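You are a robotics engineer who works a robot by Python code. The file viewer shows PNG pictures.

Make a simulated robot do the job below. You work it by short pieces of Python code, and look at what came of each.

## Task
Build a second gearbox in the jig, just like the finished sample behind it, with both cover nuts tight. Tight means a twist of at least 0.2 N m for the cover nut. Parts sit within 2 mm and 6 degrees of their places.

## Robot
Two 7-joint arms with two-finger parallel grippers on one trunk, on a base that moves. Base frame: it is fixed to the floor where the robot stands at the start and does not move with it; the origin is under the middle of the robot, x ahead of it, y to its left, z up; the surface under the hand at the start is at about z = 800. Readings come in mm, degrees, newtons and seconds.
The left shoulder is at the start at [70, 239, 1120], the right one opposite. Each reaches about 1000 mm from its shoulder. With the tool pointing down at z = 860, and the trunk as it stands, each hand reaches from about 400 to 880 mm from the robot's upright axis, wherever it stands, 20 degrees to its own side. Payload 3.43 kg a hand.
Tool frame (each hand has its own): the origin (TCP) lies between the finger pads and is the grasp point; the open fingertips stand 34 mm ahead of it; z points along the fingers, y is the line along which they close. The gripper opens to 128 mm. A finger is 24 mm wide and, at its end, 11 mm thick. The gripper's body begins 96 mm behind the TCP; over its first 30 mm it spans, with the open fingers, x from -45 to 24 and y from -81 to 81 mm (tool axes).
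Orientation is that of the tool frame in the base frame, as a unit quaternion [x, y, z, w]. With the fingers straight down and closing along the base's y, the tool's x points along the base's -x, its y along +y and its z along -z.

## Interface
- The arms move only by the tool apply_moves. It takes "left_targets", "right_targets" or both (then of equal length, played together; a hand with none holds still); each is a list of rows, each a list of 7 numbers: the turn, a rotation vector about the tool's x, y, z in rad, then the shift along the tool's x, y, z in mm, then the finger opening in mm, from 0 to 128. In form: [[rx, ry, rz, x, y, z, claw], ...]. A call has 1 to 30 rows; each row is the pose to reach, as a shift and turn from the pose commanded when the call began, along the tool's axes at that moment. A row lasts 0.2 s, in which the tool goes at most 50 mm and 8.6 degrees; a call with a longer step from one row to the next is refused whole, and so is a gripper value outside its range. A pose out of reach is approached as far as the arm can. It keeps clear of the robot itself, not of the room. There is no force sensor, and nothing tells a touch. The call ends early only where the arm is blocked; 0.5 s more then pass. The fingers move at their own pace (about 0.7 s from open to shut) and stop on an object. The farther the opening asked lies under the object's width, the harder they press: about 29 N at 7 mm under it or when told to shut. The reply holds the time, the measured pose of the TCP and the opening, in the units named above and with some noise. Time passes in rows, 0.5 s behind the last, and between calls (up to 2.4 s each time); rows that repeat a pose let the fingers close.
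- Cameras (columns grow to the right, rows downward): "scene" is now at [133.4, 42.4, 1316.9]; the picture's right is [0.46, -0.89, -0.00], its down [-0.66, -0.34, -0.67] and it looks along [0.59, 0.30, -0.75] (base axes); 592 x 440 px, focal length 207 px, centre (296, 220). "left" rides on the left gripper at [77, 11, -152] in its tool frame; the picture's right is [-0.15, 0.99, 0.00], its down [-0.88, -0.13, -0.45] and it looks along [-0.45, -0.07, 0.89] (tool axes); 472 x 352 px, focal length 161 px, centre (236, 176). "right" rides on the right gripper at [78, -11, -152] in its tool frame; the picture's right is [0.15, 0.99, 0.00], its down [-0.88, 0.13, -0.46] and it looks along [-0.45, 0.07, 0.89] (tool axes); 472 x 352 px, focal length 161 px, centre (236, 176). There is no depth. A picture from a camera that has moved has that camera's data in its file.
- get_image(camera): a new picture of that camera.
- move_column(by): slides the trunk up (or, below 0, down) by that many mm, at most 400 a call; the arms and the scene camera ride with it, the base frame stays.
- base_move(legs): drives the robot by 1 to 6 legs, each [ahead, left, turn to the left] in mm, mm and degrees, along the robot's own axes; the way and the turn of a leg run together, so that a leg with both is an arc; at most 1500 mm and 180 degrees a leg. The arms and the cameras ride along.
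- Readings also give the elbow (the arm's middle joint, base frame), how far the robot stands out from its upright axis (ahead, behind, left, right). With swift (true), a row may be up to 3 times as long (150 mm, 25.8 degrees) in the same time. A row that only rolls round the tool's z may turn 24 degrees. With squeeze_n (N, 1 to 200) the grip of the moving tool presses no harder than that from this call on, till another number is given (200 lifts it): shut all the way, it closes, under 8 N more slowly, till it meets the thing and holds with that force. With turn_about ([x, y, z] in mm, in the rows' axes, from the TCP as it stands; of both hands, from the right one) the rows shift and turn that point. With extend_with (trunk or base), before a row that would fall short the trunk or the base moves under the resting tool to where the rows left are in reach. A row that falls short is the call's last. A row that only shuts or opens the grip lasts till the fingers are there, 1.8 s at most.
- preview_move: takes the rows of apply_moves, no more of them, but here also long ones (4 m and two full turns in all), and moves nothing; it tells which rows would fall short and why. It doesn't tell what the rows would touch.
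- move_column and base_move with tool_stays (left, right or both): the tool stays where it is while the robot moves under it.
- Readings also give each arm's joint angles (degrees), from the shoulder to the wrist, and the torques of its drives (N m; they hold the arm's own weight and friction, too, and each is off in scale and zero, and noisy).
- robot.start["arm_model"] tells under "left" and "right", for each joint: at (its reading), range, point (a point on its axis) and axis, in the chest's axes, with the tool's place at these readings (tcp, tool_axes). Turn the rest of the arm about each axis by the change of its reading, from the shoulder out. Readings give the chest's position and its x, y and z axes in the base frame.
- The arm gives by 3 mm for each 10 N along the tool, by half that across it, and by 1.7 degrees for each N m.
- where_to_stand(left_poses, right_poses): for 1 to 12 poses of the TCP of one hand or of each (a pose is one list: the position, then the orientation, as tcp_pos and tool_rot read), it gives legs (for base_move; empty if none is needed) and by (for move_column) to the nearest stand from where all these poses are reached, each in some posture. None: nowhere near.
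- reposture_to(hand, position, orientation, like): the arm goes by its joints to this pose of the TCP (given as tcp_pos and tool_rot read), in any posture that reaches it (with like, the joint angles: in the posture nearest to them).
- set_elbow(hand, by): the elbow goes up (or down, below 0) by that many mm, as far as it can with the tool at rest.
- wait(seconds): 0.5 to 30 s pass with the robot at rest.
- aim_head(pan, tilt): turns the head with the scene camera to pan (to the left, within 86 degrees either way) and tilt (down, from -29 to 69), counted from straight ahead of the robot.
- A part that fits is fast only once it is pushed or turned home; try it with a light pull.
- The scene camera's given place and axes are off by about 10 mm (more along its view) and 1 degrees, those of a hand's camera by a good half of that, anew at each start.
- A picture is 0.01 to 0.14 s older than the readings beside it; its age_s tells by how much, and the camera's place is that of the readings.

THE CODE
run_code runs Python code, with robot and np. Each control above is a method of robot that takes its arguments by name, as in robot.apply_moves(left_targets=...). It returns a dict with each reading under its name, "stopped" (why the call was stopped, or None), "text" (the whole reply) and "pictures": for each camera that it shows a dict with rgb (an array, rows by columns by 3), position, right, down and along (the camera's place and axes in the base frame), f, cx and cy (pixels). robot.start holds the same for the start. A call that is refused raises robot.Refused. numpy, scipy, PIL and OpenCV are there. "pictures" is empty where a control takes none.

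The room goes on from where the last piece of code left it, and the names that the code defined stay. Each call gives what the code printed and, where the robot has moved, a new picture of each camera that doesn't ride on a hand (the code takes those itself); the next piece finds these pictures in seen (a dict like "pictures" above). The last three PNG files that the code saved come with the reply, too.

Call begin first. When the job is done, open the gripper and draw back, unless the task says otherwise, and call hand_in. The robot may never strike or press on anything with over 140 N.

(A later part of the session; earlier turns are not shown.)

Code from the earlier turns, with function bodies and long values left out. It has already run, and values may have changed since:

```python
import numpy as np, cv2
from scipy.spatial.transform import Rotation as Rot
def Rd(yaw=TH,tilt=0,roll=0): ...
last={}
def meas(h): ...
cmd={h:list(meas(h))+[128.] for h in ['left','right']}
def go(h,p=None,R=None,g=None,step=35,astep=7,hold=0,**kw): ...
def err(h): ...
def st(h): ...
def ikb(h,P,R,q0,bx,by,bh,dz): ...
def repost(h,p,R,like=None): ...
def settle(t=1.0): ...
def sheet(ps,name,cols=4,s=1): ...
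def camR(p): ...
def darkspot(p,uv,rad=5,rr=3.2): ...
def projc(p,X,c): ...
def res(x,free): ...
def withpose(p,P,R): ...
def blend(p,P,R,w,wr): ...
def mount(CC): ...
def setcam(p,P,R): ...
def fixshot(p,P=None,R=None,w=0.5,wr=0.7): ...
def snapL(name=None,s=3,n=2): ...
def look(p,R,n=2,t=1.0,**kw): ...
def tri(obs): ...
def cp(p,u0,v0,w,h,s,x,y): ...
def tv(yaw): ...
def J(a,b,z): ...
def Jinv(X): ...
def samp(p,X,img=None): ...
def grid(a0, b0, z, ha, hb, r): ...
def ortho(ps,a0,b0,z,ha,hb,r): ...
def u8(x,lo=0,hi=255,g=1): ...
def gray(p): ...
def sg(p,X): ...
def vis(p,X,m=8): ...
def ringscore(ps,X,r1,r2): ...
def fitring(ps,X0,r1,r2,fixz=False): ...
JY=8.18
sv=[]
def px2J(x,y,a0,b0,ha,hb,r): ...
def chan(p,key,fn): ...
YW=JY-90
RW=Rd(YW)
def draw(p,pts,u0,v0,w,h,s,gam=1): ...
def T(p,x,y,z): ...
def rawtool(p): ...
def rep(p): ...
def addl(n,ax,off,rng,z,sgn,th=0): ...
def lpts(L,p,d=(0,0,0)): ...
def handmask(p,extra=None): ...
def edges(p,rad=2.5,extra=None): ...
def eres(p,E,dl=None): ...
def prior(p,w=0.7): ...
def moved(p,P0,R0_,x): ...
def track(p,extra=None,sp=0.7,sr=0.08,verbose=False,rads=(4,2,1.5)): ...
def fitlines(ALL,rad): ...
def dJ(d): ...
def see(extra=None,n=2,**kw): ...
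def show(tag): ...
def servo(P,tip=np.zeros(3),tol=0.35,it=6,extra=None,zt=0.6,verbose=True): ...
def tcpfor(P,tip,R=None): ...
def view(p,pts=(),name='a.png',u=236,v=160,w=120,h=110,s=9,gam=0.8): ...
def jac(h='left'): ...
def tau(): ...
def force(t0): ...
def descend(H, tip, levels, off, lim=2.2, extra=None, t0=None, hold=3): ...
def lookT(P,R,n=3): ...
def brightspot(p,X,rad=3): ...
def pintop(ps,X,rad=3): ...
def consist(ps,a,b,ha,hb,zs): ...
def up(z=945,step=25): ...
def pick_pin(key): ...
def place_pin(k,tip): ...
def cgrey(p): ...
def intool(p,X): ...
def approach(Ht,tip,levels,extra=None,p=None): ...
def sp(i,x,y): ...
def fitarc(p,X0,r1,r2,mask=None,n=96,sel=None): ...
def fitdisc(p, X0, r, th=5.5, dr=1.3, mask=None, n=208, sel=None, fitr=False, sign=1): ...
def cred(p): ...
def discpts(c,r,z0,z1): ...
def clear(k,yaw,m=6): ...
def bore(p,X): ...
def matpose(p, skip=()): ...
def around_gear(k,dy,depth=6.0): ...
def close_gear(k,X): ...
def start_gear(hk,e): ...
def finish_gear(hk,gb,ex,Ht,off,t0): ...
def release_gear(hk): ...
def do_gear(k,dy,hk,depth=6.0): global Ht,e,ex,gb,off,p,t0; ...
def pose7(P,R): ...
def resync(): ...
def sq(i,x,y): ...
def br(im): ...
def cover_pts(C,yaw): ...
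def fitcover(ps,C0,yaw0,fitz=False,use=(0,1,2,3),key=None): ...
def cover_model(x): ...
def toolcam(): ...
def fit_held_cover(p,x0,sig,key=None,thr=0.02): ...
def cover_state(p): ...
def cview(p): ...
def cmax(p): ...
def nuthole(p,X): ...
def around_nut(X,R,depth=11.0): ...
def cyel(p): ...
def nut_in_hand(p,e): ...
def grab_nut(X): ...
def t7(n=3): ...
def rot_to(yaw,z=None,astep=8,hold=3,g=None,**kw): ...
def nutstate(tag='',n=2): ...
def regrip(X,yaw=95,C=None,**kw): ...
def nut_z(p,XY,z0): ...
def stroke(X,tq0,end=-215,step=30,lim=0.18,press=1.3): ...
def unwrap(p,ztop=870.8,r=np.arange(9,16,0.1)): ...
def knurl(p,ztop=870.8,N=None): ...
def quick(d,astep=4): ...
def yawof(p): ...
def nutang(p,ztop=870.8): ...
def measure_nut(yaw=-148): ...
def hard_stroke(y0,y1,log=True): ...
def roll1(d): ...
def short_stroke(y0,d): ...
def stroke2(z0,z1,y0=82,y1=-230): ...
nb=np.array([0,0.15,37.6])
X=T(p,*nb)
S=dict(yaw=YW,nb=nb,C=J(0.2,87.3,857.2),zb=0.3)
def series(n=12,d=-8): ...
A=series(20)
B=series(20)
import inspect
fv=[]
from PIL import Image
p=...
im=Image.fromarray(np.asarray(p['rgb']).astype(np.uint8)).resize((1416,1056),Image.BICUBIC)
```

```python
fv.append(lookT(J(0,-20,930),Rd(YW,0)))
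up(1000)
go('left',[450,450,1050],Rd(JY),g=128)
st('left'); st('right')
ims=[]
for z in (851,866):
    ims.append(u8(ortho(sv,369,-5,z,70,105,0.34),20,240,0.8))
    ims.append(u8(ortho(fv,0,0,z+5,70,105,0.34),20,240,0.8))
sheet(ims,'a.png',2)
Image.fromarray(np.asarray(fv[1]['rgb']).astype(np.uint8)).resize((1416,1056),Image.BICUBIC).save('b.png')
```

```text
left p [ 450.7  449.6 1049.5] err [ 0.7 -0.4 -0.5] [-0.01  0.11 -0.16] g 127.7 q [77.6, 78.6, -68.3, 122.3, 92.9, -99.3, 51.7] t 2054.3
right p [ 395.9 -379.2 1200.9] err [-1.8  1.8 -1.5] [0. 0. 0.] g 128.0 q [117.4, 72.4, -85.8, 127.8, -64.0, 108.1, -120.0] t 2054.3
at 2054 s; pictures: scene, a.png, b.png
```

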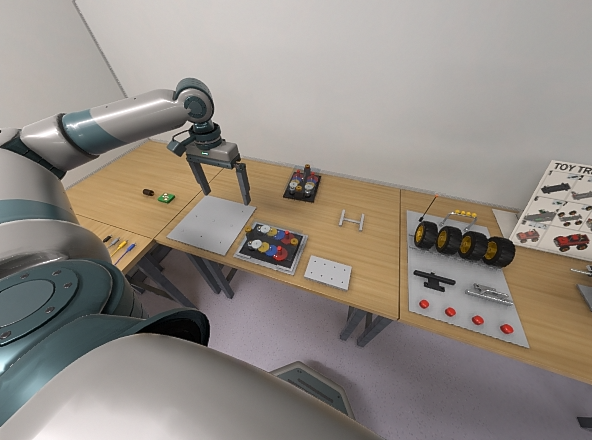

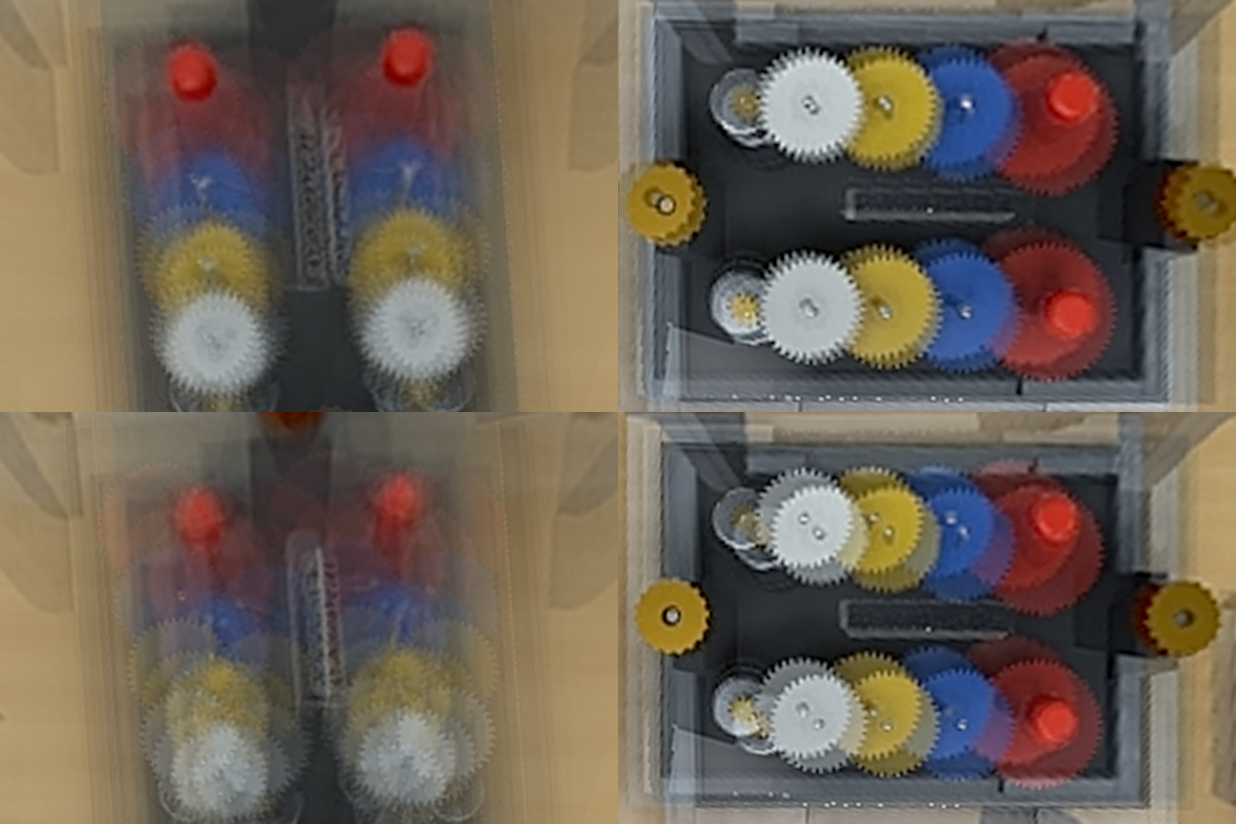

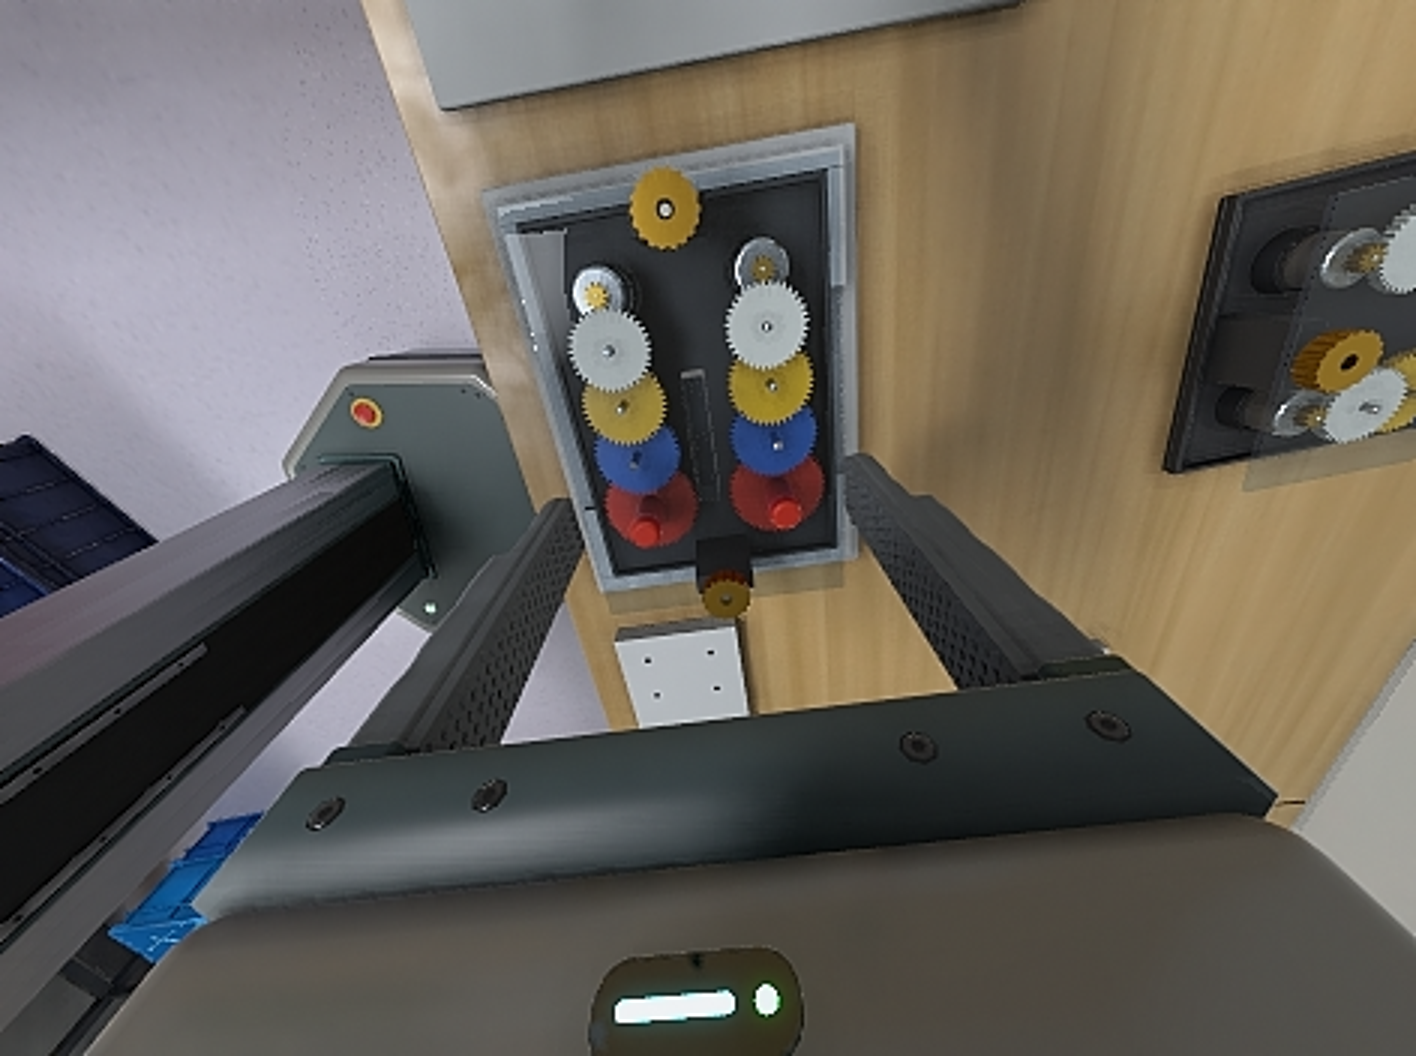

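Request:
hand_in()

```text
Handed in.
```

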